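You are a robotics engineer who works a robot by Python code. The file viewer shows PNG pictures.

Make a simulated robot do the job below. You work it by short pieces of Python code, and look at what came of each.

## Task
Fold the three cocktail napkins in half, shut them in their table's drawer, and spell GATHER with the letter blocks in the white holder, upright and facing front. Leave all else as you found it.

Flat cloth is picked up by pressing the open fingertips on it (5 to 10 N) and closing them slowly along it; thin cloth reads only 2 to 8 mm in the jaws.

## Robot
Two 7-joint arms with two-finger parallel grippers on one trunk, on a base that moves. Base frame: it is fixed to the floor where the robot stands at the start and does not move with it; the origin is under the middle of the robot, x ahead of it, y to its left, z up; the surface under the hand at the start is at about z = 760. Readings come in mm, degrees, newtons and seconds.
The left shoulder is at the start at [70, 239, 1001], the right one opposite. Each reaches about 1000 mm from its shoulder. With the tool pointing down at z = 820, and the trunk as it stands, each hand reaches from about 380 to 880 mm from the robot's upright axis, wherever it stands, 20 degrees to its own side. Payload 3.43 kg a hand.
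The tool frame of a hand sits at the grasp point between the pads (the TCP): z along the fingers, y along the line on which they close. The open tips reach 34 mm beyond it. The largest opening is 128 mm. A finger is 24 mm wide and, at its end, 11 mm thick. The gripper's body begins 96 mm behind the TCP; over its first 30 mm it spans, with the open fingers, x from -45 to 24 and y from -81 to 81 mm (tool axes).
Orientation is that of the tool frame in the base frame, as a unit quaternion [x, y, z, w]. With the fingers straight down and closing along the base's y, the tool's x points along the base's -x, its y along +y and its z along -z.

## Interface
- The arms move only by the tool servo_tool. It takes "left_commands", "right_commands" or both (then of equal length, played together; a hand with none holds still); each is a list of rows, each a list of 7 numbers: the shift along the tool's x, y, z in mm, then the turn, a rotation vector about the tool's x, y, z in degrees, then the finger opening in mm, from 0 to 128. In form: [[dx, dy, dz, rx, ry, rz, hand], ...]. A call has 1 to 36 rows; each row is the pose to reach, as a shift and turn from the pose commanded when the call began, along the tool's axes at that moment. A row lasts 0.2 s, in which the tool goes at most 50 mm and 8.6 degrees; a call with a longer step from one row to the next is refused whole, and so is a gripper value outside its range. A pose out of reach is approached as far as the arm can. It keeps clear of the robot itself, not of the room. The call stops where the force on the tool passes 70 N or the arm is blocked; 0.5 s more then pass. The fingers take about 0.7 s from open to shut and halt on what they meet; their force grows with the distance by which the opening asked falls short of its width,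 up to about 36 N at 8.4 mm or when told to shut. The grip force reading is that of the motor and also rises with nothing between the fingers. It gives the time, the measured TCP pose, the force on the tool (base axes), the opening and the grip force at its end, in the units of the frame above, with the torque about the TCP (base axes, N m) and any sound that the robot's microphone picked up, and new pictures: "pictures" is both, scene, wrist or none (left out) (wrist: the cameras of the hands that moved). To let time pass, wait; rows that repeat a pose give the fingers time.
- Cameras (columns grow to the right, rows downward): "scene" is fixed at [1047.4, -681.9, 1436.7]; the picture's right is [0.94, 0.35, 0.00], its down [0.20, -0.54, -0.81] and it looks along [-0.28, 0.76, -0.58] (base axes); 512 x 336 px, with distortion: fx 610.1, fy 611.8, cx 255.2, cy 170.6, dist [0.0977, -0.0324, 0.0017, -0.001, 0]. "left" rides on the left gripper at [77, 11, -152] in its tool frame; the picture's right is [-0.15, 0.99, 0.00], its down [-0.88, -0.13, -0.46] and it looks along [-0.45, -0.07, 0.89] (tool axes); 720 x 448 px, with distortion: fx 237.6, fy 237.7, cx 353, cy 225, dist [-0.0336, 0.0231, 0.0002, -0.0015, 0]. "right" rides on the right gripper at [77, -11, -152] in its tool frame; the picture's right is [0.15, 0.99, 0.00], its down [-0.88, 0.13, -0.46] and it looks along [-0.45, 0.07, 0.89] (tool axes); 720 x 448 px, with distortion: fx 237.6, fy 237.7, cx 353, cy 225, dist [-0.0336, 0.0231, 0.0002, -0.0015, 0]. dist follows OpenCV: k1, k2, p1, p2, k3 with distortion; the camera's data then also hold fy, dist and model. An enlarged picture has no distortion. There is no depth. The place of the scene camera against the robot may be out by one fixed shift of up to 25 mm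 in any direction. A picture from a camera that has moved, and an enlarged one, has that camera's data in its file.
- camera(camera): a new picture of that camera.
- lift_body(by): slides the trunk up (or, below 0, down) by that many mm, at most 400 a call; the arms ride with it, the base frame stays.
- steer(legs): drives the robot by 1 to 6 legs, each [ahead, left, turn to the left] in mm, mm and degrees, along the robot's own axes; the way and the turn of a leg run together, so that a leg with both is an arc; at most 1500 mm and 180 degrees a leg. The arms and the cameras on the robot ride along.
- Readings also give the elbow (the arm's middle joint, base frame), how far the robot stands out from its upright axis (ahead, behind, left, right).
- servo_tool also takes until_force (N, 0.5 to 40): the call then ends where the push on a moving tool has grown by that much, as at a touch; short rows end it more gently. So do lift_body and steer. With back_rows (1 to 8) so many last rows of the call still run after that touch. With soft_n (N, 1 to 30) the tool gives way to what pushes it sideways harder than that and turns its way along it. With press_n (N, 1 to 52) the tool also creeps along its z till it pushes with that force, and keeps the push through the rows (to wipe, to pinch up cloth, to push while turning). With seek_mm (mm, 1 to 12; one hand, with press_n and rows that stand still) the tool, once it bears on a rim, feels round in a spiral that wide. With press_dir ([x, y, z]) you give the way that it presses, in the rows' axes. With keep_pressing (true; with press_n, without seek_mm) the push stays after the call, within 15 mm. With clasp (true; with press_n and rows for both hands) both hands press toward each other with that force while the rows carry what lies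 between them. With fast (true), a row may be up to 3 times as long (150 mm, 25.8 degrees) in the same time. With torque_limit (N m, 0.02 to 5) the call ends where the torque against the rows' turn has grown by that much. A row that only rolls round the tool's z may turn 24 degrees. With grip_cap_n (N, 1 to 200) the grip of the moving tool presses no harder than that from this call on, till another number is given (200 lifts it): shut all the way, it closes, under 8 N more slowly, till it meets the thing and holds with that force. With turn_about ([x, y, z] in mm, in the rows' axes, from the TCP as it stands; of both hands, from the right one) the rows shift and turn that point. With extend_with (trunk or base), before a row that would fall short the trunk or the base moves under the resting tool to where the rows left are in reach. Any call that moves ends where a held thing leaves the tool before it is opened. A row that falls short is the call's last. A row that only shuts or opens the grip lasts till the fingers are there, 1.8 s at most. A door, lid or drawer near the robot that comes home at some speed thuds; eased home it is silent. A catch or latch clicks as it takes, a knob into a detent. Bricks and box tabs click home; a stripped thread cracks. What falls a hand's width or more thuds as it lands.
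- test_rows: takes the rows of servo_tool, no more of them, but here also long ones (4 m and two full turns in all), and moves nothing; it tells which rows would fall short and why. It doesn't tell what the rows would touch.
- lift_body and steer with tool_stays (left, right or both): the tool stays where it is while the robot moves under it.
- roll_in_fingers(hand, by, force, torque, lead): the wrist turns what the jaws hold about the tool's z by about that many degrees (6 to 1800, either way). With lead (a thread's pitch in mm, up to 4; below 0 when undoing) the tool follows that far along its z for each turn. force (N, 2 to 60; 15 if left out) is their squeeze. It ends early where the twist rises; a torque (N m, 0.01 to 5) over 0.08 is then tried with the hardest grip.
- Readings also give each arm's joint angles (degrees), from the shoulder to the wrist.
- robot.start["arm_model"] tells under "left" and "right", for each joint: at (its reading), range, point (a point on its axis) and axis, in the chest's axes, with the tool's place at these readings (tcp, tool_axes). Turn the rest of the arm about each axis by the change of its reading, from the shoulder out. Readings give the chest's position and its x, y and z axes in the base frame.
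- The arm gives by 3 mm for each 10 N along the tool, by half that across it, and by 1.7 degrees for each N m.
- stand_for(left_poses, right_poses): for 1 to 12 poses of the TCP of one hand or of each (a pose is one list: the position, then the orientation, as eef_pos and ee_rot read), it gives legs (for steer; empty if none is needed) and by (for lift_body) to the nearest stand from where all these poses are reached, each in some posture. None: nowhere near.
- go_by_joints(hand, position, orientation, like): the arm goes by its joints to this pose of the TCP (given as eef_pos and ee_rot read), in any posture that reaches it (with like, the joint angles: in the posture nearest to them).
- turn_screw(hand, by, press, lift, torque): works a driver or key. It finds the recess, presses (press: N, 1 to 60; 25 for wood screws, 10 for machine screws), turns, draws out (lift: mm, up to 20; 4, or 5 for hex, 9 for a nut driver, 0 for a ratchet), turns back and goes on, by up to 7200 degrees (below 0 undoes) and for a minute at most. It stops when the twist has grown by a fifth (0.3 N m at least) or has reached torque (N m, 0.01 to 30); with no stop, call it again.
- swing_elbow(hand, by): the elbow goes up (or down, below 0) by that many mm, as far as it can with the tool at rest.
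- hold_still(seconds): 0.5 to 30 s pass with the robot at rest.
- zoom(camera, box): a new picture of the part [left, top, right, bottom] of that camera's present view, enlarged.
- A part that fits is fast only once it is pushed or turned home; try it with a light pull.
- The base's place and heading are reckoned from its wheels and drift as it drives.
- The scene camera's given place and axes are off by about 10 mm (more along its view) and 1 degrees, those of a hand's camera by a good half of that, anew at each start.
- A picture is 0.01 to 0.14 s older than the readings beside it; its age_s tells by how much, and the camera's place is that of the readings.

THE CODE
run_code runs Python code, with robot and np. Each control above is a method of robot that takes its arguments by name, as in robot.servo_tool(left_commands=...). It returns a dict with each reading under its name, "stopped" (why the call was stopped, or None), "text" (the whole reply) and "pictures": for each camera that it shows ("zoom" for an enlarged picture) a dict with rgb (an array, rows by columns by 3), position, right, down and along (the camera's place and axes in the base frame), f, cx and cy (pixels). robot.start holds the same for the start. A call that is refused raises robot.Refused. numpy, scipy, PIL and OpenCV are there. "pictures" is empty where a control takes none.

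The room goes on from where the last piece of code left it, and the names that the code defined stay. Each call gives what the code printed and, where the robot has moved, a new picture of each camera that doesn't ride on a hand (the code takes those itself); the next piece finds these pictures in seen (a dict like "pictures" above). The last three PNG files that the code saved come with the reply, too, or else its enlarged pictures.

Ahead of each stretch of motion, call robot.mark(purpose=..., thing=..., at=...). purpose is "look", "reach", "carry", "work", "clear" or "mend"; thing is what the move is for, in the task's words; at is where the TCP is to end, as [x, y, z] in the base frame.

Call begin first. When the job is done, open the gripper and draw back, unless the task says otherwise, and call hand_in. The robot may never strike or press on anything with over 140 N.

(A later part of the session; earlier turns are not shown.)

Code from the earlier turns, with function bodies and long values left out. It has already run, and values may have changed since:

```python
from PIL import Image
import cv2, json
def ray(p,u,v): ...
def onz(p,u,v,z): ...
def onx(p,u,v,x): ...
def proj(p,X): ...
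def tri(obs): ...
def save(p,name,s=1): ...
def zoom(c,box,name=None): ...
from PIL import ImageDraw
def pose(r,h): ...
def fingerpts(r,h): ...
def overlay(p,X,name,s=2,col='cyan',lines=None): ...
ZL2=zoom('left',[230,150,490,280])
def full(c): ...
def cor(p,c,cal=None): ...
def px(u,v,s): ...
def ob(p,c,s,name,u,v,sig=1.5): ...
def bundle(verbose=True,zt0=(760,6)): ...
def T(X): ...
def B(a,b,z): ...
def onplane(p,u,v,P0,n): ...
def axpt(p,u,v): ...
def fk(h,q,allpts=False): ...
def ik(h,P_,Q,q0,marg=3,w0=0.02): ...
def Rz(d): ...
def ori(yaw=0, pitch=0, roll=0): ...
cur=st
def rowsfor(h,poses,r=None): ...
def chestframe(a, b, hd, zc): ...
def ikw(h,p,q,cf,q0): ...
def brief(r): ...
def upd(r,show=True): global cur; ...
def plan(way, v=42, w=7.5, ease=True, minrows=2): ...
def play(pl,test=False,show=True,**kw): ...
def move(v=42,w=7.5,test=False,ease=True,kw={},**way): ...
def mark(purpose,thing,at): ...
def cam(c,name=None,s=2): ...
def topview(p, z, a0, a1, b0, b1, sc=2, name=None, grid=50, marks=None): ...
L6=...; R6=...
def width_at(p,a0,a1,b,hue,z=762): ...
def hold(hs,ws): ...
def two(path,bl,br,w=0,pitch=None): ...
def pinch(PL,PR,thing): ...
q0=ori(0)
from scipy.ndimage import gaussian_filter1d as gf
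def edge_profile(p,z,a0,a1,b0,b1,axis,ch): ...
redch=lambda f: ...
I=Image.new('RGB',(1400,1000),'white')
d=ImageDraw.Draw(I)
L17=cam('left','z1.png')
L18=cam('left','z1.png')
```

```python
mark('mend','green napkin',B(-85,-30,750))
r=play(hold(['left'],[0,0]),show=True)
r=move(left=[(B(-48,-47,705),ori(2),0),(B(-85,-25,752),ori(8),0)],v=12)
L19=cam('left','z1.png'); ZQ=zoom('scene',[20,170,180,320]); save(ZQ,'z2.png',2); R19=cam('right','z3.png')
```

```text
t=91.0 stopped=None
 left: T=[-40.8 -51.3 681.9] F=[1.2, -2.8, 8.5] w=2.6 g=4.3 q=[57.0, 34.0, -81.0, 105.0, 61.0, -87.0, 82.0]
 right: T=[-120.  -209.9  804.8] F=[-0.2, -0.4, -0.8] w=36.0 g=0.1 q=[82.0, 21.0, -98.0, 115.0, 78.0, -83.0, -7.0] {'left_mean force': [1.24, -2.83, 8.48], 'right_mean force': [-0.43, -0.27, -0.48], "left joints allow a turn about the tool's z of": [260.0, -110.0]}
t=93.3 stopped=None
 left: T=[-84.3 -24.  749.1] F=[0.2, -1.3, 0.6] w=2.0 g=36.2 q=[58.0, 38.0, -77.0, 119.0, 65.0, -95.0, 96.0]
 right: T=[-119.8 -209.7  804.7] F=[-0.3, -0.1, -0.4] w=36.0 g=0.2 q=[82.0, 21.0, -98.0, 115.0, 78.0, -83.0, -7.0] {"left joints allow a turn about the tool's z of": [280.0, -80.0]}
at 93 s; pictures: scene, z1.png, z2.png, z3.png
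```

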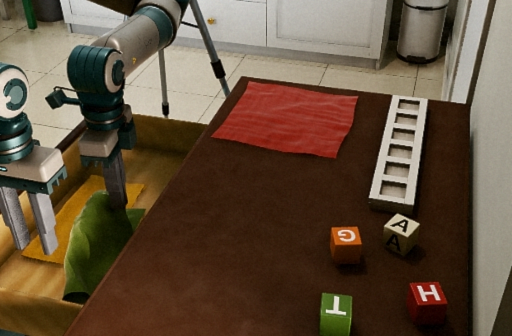

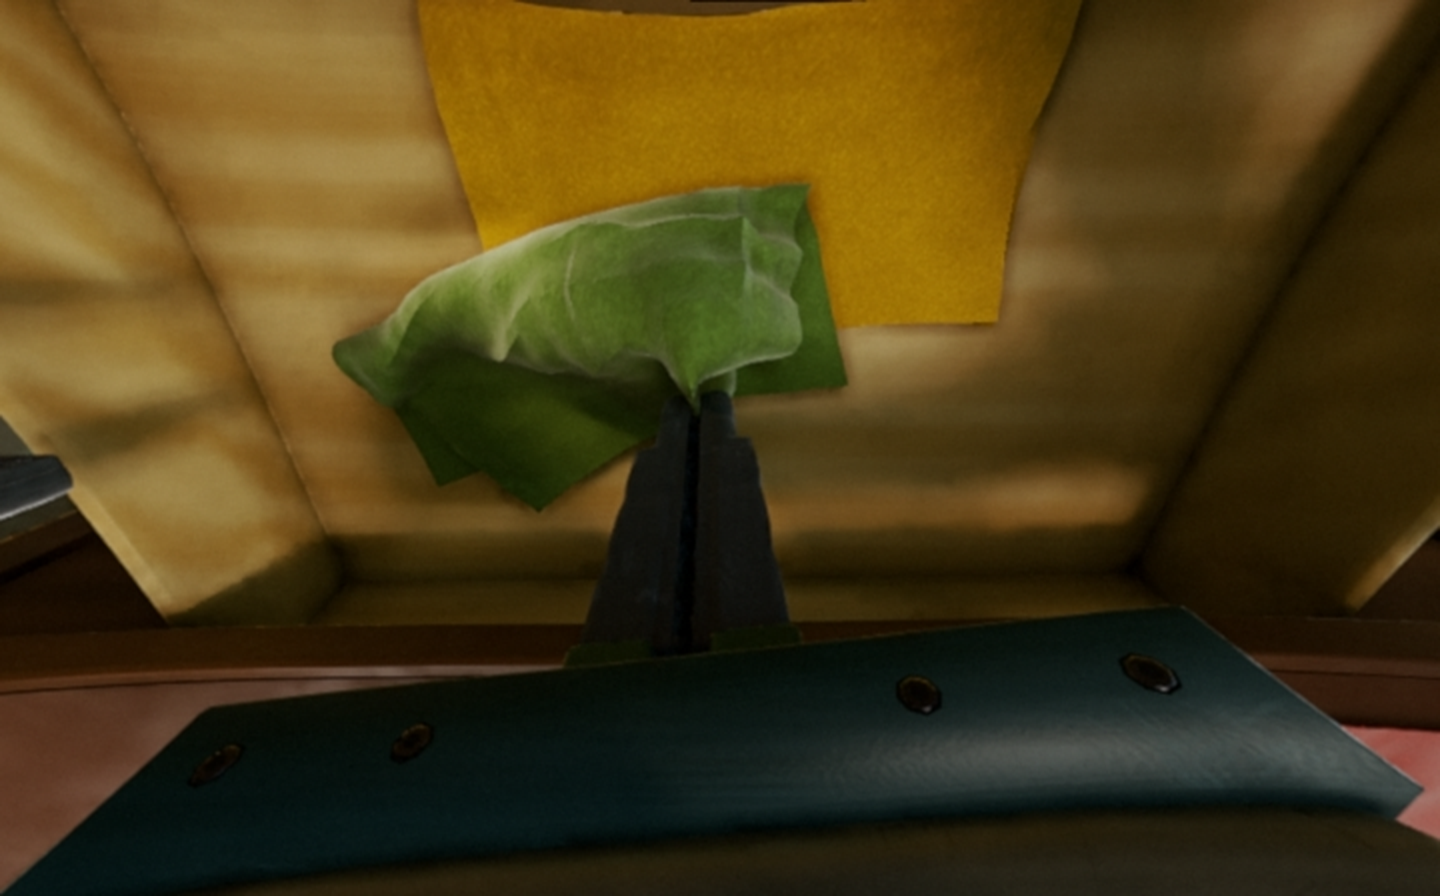

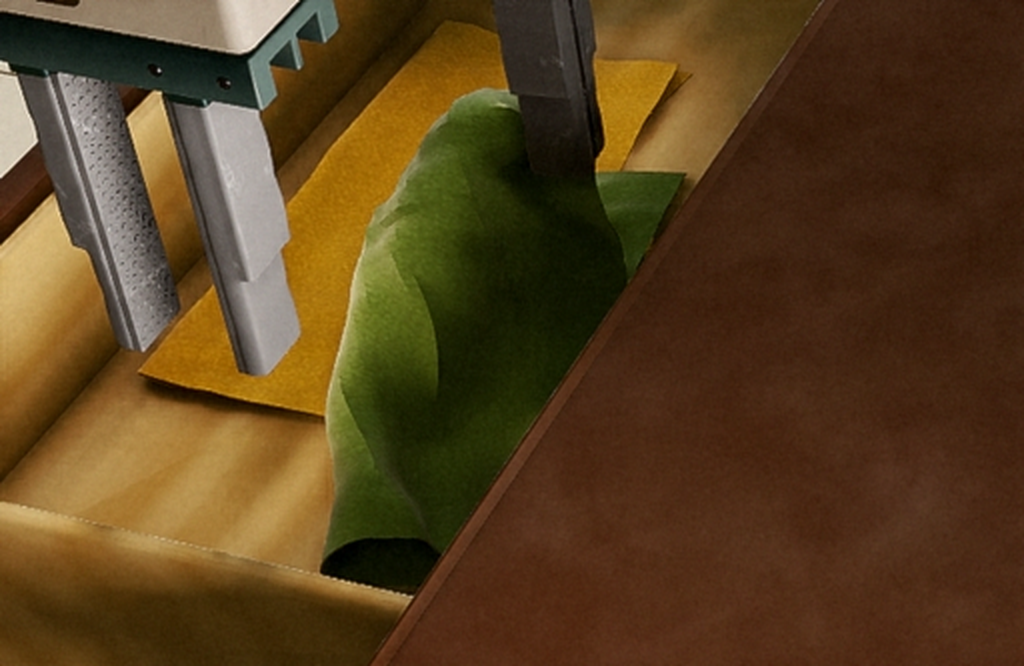

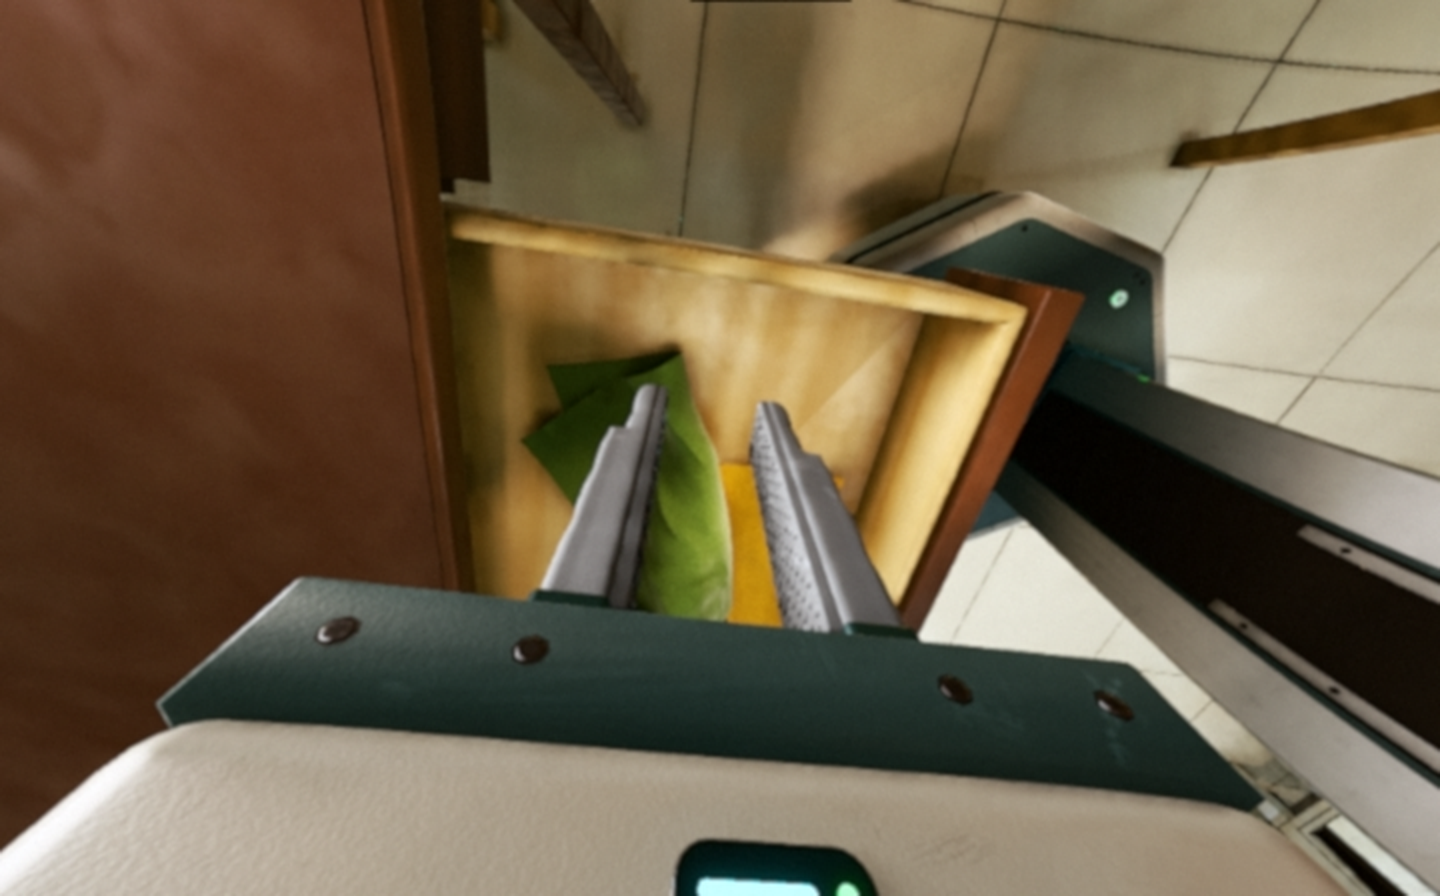

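```python
l=cor(L19,'left')
print('bottom L',T(onz(l,*px(847,385,2),648)),'bottom R',T(onz(l,*px(440,487,2),648)),'top R',T(onz(l,*px(540,511,2),649)),'crease L',T(onz(l,*px(808,185,2),655)),'crease R',T(onz(l,*px(333,350,2),655)))
l=cor(L18,'left')
print('before lift: bottom L',T(onz(l,*px(971,302,2),648)),'bottom R',T(onz(l,*px(420,505,2),648)),'top R',T(onz(l,*px(338,507,2),649)),'top L',T(onz(l,*px(766,435,2),648)))
topview(cor(L19,'left'),650,-200,20,-260,120,3,'z3.png',grid=20);
```

```text
bottom L [-76.6  52.4 648. ] bottom R [ -16.8 -179.6  648. ] top R [  -0.  -122.8  649. ] crease L [-169.6   23.   655. ] crease R [-100.6 -207.7  655. ]
before lift: bottom L [-73.4  49.1 648. ] bottom R [ -18.6 -179.1  648. ] top R [ -23.  -214.6  649. ] top L [-31.6 -27.  648. ]
at 93 s; pictures: z3.png
```

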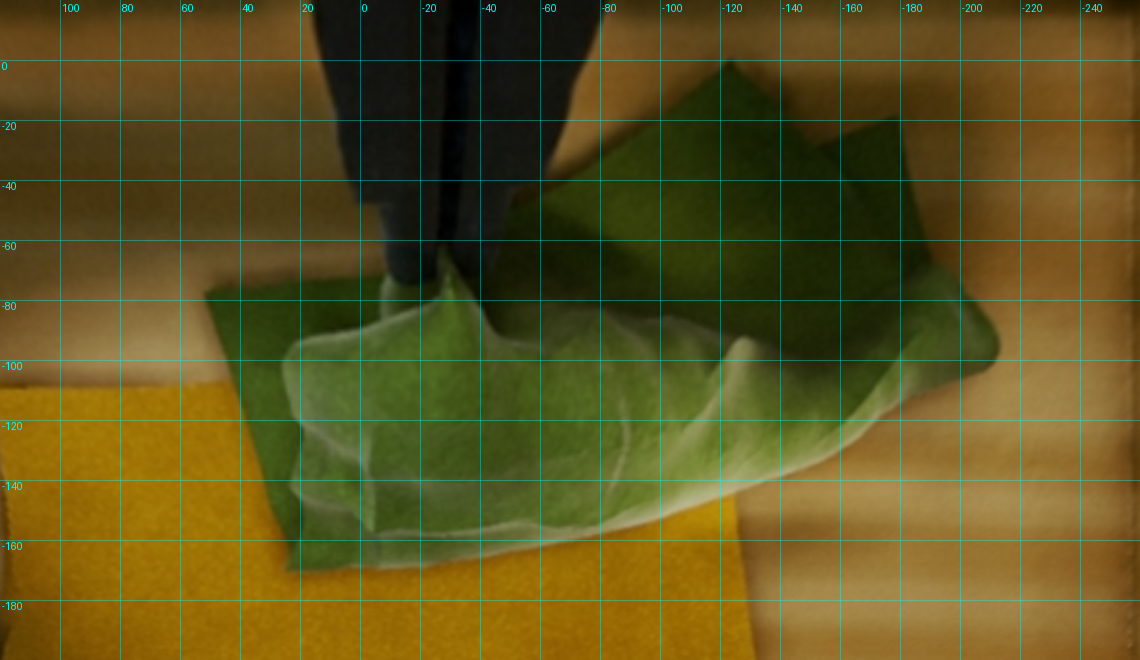

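```python
mark('mend','green napkin',B(-68,-26,688))
r=move(left=[(B(-72,-36,715),ori(8),0),(B(-66,-40,692),ori(10),0)],v=10)
L20=cam('left','z1.png'); ZQ=zoom('scene',[20,170,180,320]); save(ZQ,'z2.png',2)
topview(cor(L20,'left'),650,-200,20,-260,120,3,'z3.png',grid=20);
```

```text
t=95.4 stopped=None
 left: T=[-66.8 -40.1 691.8] F=[0.5, -1.0, 0.3] w=2.0 g=35.9 q=[55.0, 35.0, -80.0, 111.0, 60.0, -90.0, 94.0]
 right: T=[-119.8 -209.7  804.7] F=[-0.3, -0.3, -0.3] w=36.0 g=0.0 q=[82.0, 21.0, -98.0, 115.0, 78.0, -84.0, -7.0] {"left joints allow a turn about the tool's z of": [280.0, -100.0]}
at 95 s; pictures: scene, z1.png, z2.png, z3.png
```

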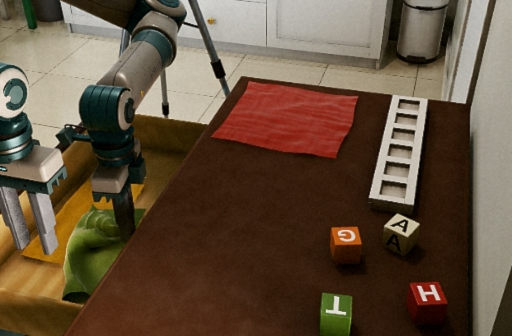

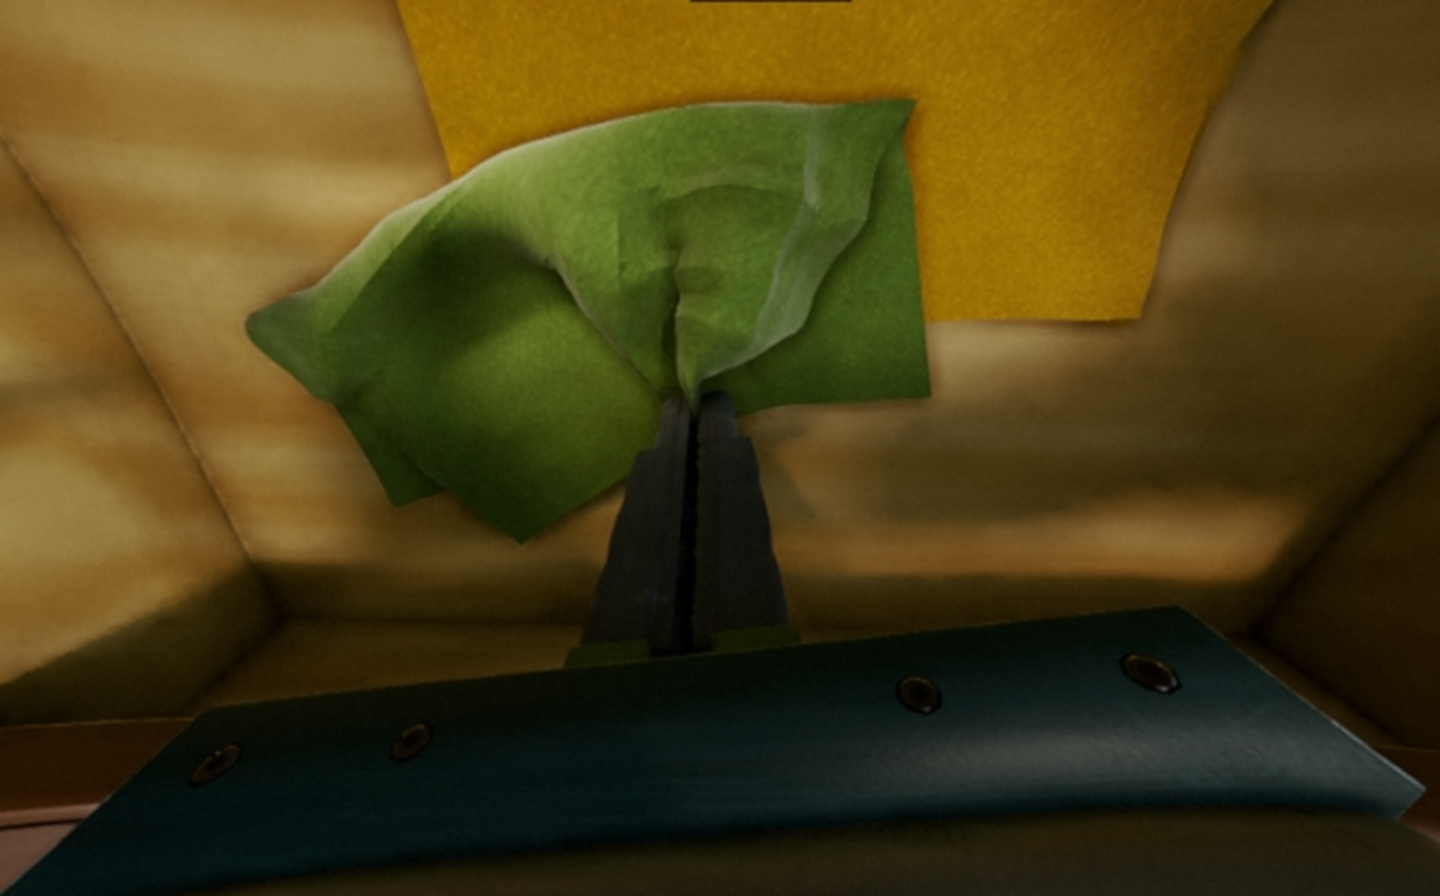

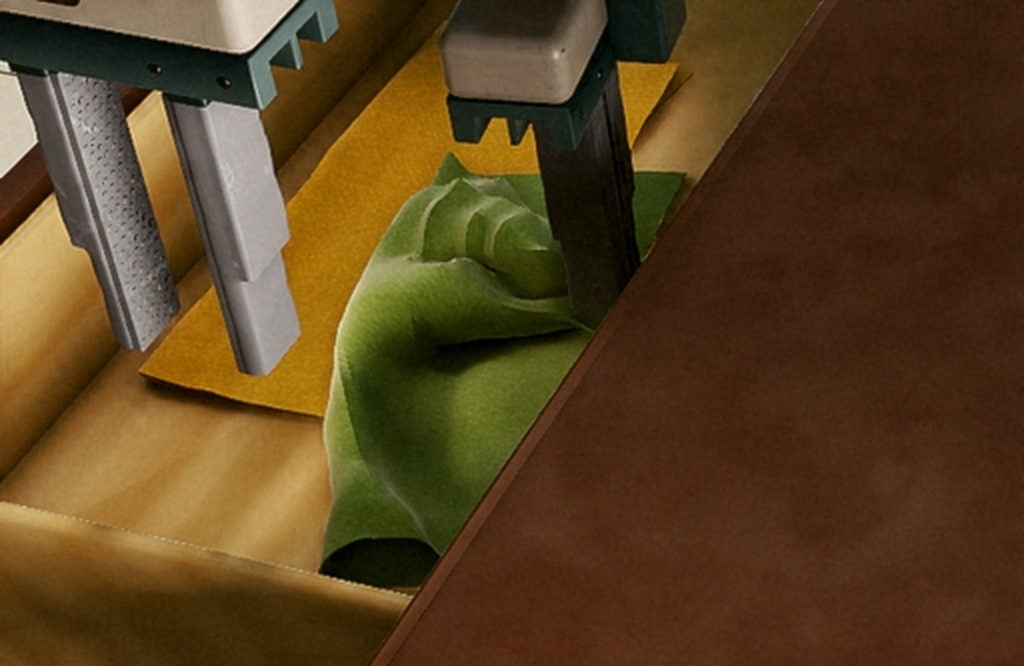

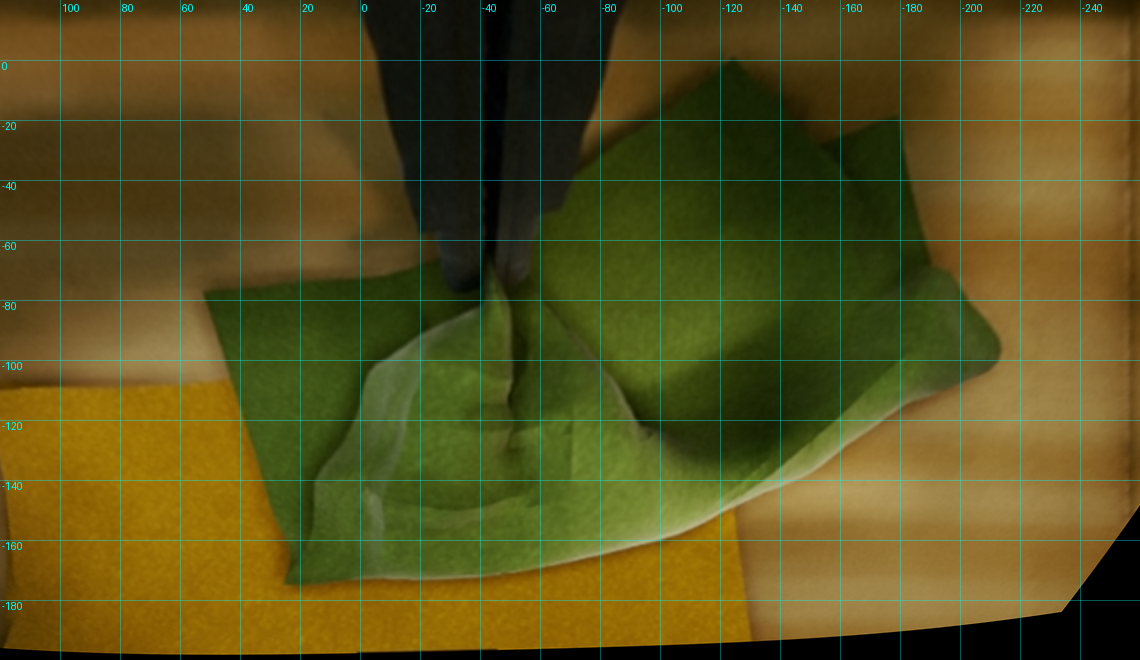

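```python
def tip(a,b,z,q): return B(a,b,z)-34*q.apply([0,0,1])
qp=ori(12,0,-12); qs=ori(95)
mark('mend','green napkin',tip(-44,-137,650,qs))
way=dict(left=[(tip(-69,-32,657,ori(11,0,-7)),ori(11,0,-7),0),(tip(-71,-24,654,qp),qp,0)],right=[(tip(-60,-160,720,ori(93)),ori(93),0),(tip(-44,-138,664,qs),qs,0)])
pl=plan(way,v=20); r=play(pl,test=True)
if 'short' not in r['text']:
    r=play(pl)
    r=play(hold(['left'],[0]*5),press_n=7,keep_pressing=True)
    L21=cam('left','z1.png'); R21=cam('right','z2.png'); ZQ=zoom('scene',[0,110,200,320]); save(ZQ,'z3.png',2)
```

```text
10 rows: every row is in reach
t=97.9 stopped=None
 left: T=[-70.9 -16.8 687.6] F=[0.2, -1.1, 0.3] w=2.0 g=36.0 q=[50.0, 44.0, -75.0, 115.0, 60.0, -77.0, 91.0]
 right: T=[ -43.9 -139.   697.6] F=[-0.7, 0.0, 0.3] w=0.0 g=27.9 q=[74.0, 8.0, -102.0, 88.0, 73.0, -76.0, -22.0] {"left joints allow a turn about the tool's z of": [290.0, -110.0], "right joints allow a turn about the tool's z of": [220.0, -150.0]}
t=99.0 stopped=None
 left: T=[-70.3 -17.7 683.9] F=[0.1, 0.1, 8.6] w=2.0 g=35.8 q=[50.0, 44.0, -76.0, 114.0, 60.0, -77.0, 91.0]
 right: T=[ -44.3 -138.7  697.6] F=[-0.5, 0.0, 0.4] w=0.0 g=27.7 q=[74.0, 8.0, -102.0, 88.0, 73.0, -76.0, -22.0] {'left_mean force': [0.23, -0.25, 4.44], 'left_still pressing with': 7, 'right_mean force': [-0.44, -0.05, 0.27], "left joints allow a turn about the tool's z of": [290.0, -110.0]}
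at 99 s; pictures: scene, z1.png, z2.png, z3.png
```

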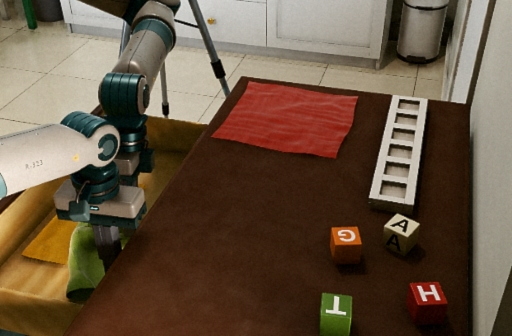

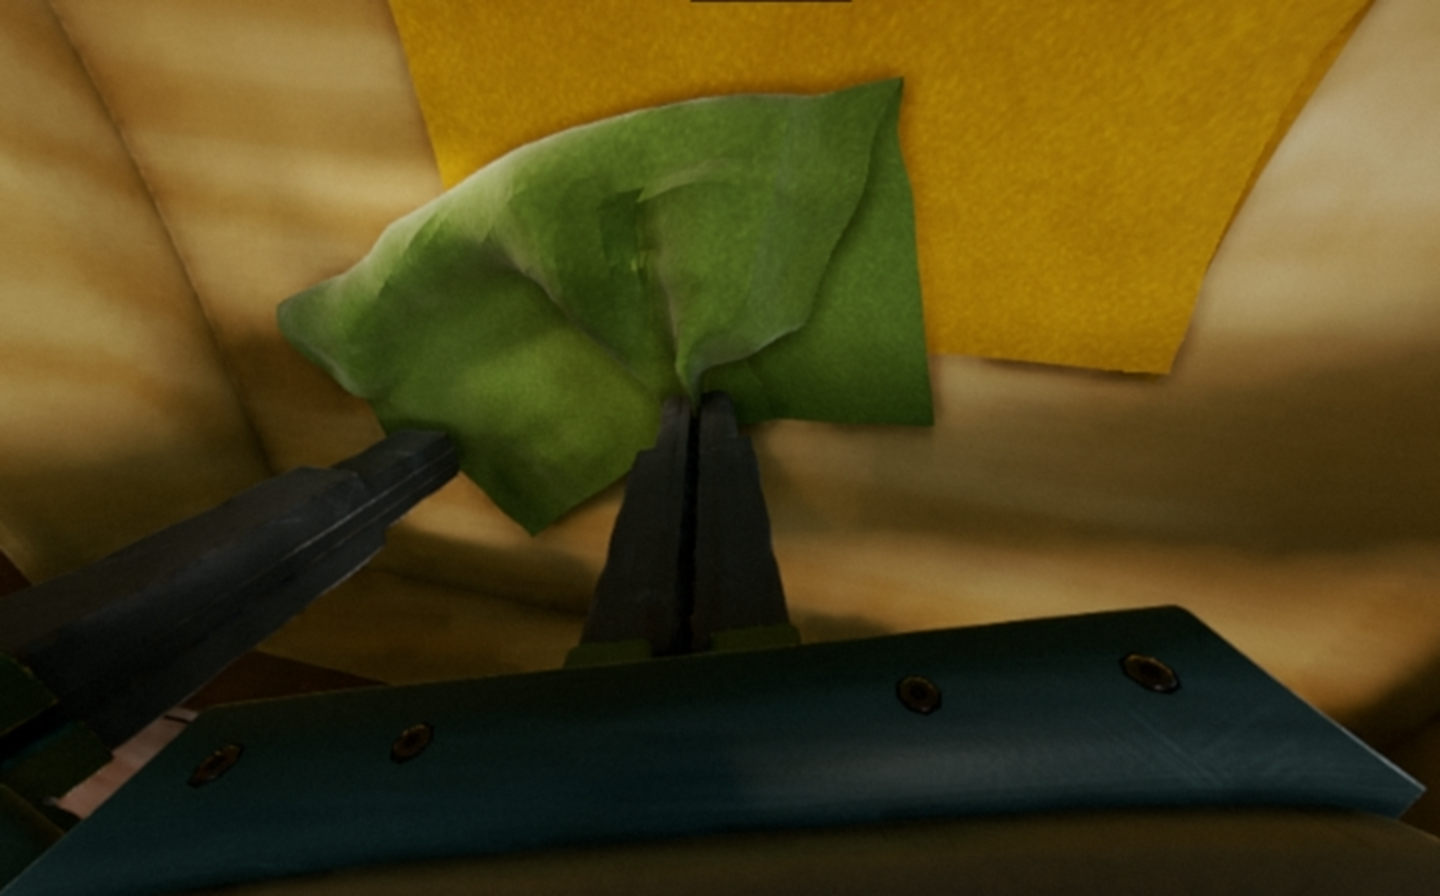

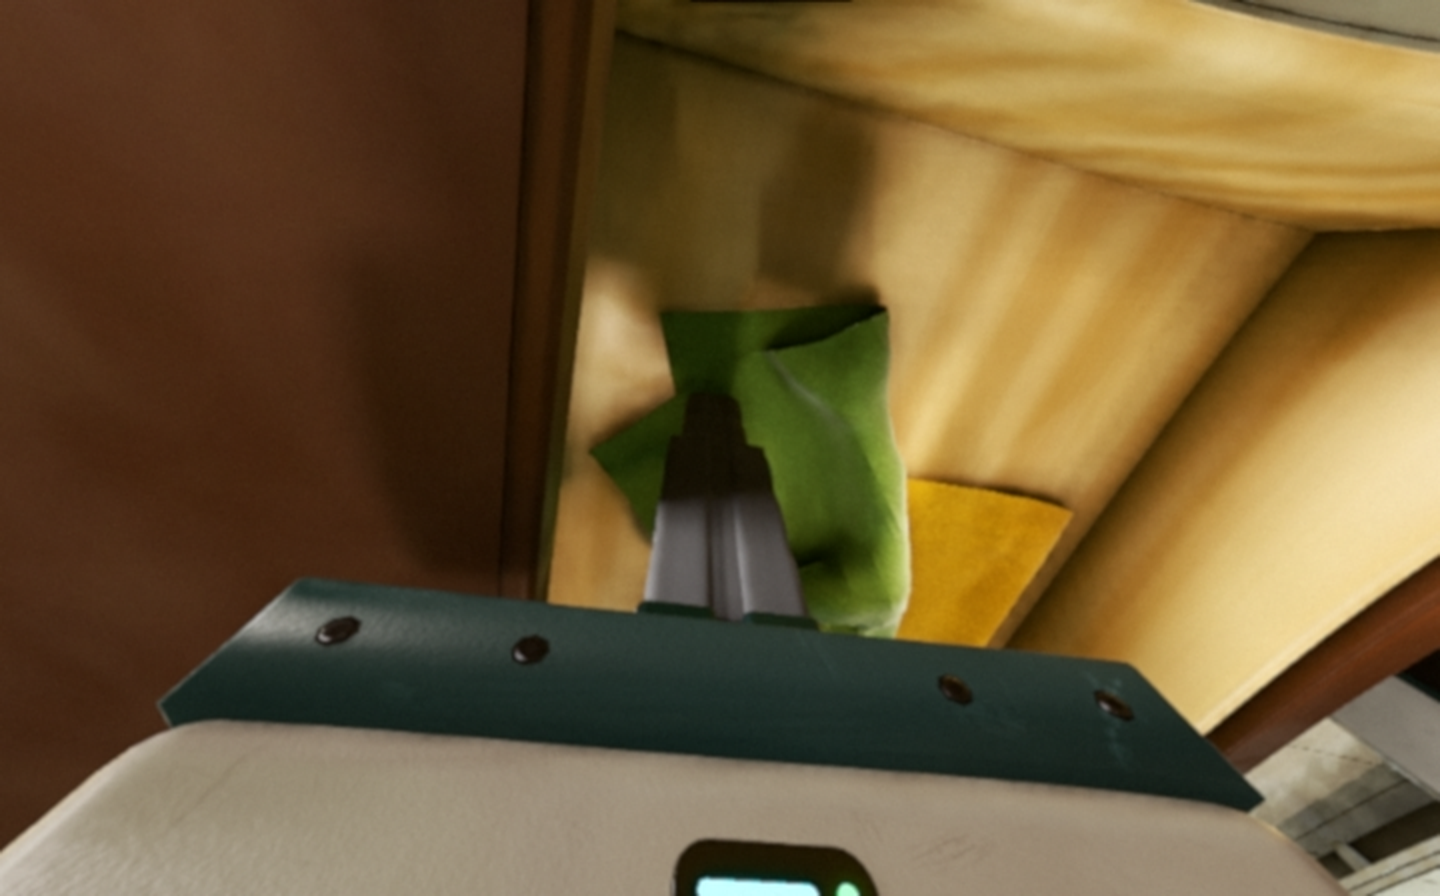

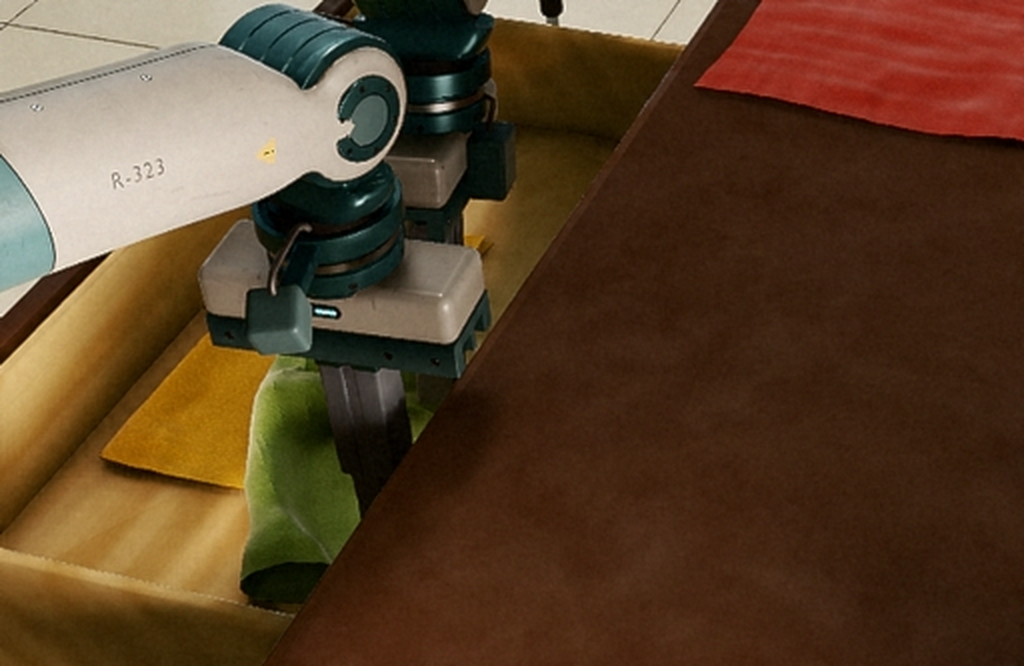

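```python
r_=cor(R21,'right'); print('top R',T(onz(r_,*px(588,451,2),649)),'bottom R',T(onz(r_,*px(660,312,2),648)))
mark('mend','green napkin',tip(-62,-171,650,qs))
r=move(right=[(tip(-44,-137,654,qs),qs,0)],v=8,kw=dict(show=False))
r=play(hold(['right'],[0]*4),press_n=3.5)
zt=T(cur['right_eef_pos'])[2]
r=move(right=[(B(-62,-171,zt),ori(69),0)],v=4,w=3,kw=dict(press_n=3.5))
L22=cam('left','z1.png'); R22=cam('right','z2.png')
topview(cor(L22,'left'),650,-200,20,-260,120,3,'z3.png',grid=20);
```

```text
top R [   6.2 -105.5  649. ] bottom R [ -14.3 -174.4  648. ]
t=101.3 stopped=None
 left: T=[-70.4 -17.6 684. ] F=[0.5, 0.0, 7.5] w=2.0 g=35.8 q=[50.0, 44.0, -75.0, 115.0, 60.0, -77.0, 91.0]
 right: T=[ -43.4 -136.8  682.5] F=[0.2, -0.5, 0.7] w=0.0 g=28.0 q=[72.0, 7.0, -102.0, 87.0, 72.0, -75.0, -22.0] {'left_mean force': [0.55, 0.07, 7.83], 'left_still pressing with': 7, 'right_mean force': [0.05, 0.0, -0.14], "right joints allow a turn about the tool's z of": [230.0, -150.0]}
t=104.1 stopped=None
 left: T=[-70.2 -18.1 683.8] F=[-0.4, -0.9, 7.1] w=2.0 g=35.7 q=[50.0, 44.0, -75.0, 114.0, 60.0, -77.0, 91.0]
 right: T=[ -62.  -170.2  682.2] F=[1.4, 0.7, 3.4] w=0.0 g=28.6 q=[70.0, 13.0, -100.0, 93.0, 69.0, -78.0, 4.0] {'left_still pressing with': 7, "right joints allow a turn about the tool's z of": [200.0, -180.0]}
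at 104 s; pictures: scene, z1.png, z2.png, z3.png
```

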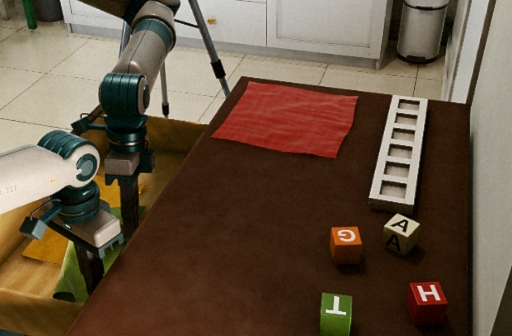

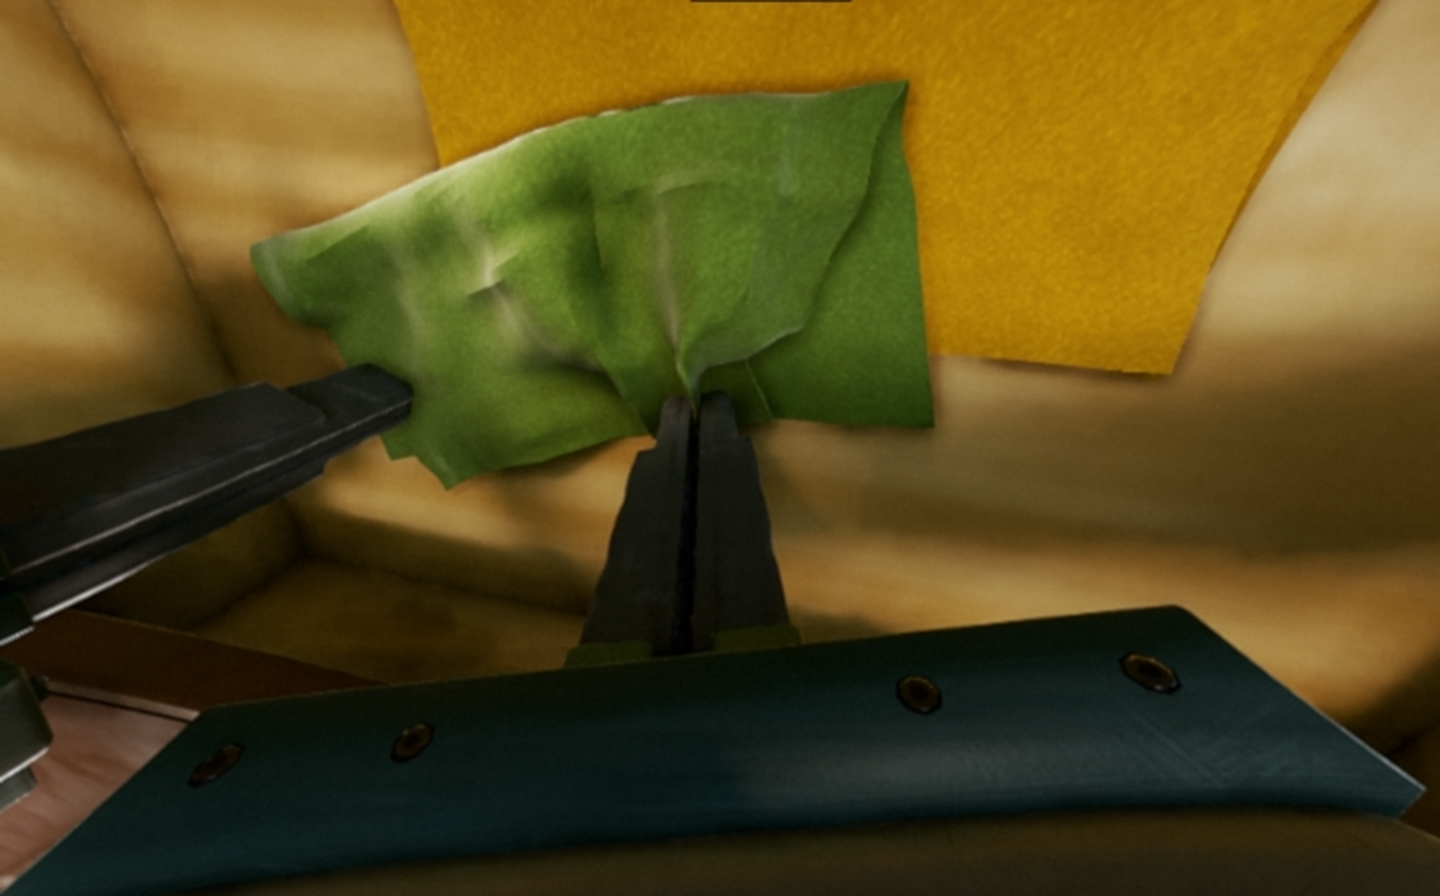

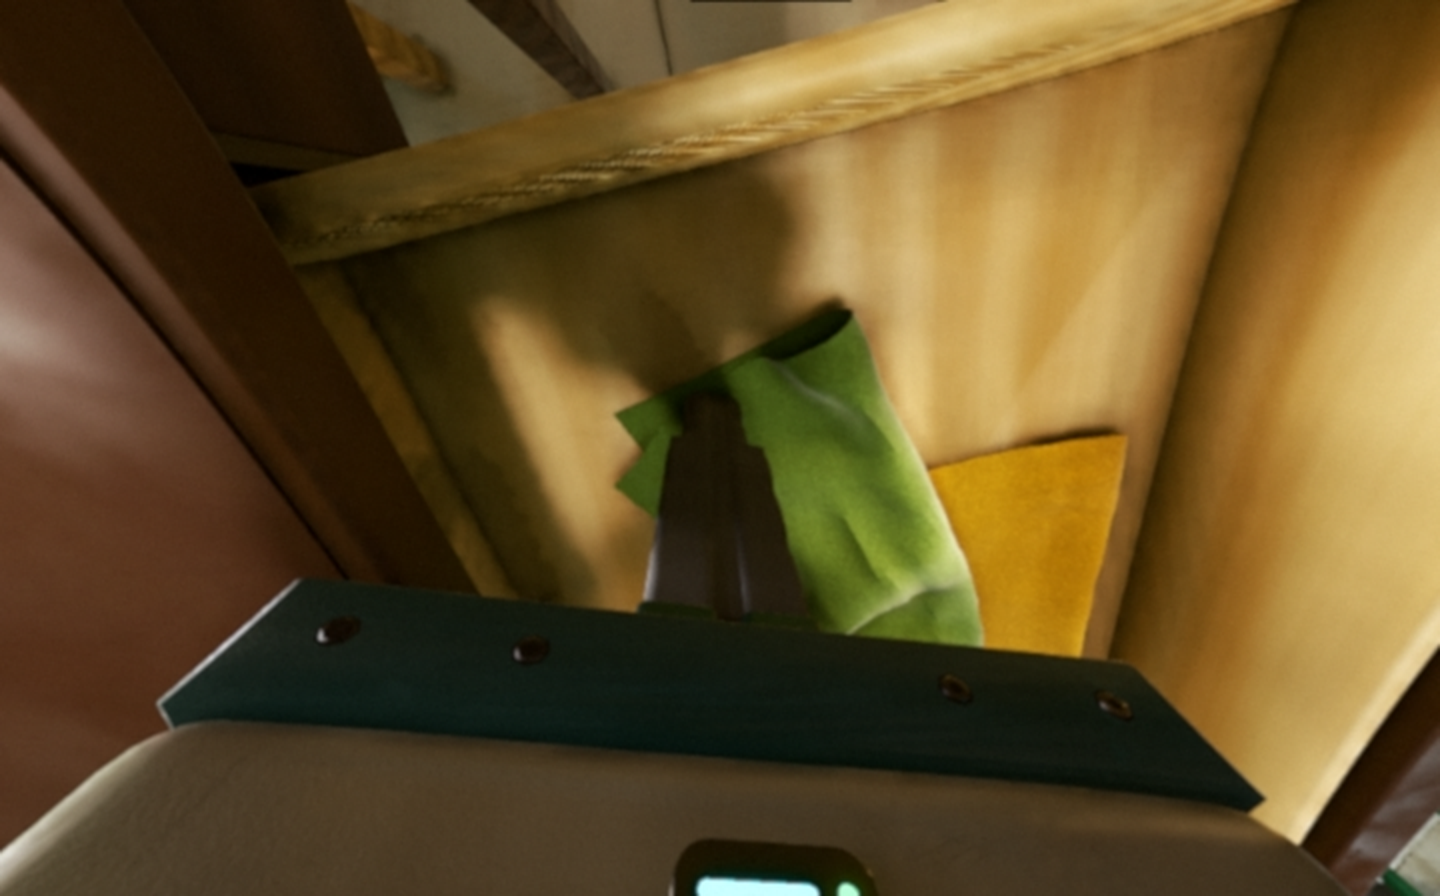

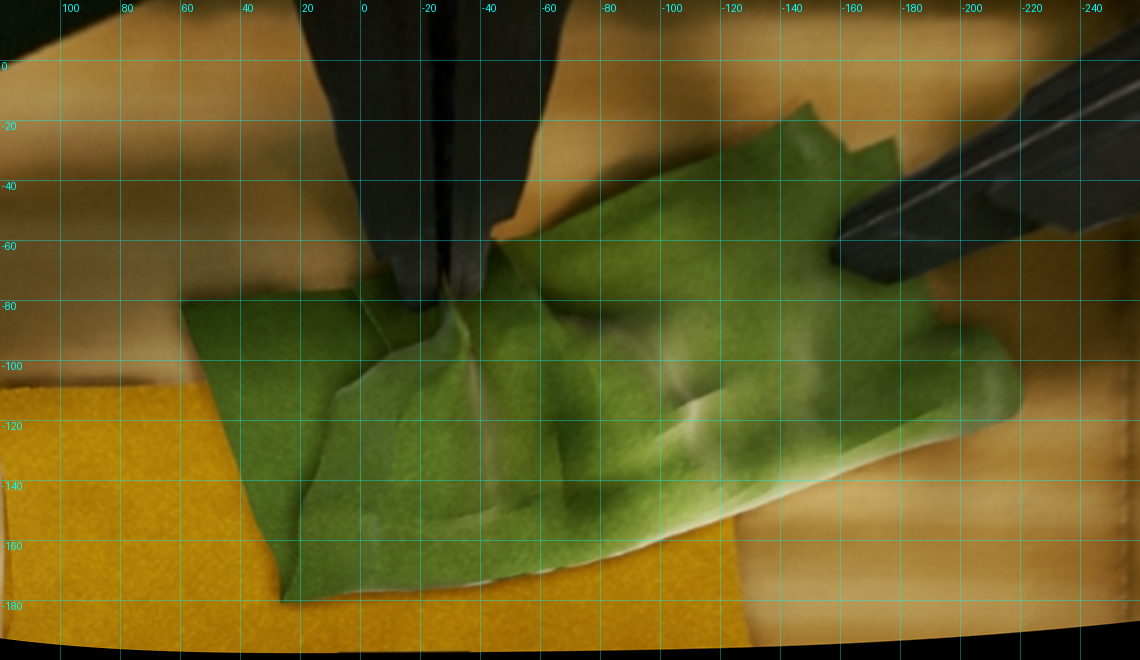

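```python
zt=T(cur['right_eef_pos'])[2]
mark('mend','green napkin',B(-62,-192,zt))
r=move(right=[(B(-63,-192,zt),ori(58),0)],v=4,w=3,kw=dict(press_n=3.5))
L23=cam('left','z1.png'); R23=cam('right','z2.png')
topview(cor(L23,'left'),650,-200,20,-260,120,3,'z3.png',grid=20);
```

```text
t=106.0 stopped=None
 left: T=[-70.2 -18.1 683.7] F=[-0.5, -1.2, 7.5] w=2.0 g=36.1 q=[50.0, 44.0, -75.0, 114.0, 60.0, -77.0, 91.0]
 right: T=[ -63.2 -191.2  682.2] F=[-0.2, 1.4, 2.4] w=0.0 g=28.4 q=[69.0, 16.0, -98.0, 94.0, 69.0, -78.0, 13.0] {'left_still pressing with': 7, "right joints allow a turn about the tool's z of": [190.0, -190.0]}
at 106 s; pictures: scene, z1.png, z2.png, z3.png
```

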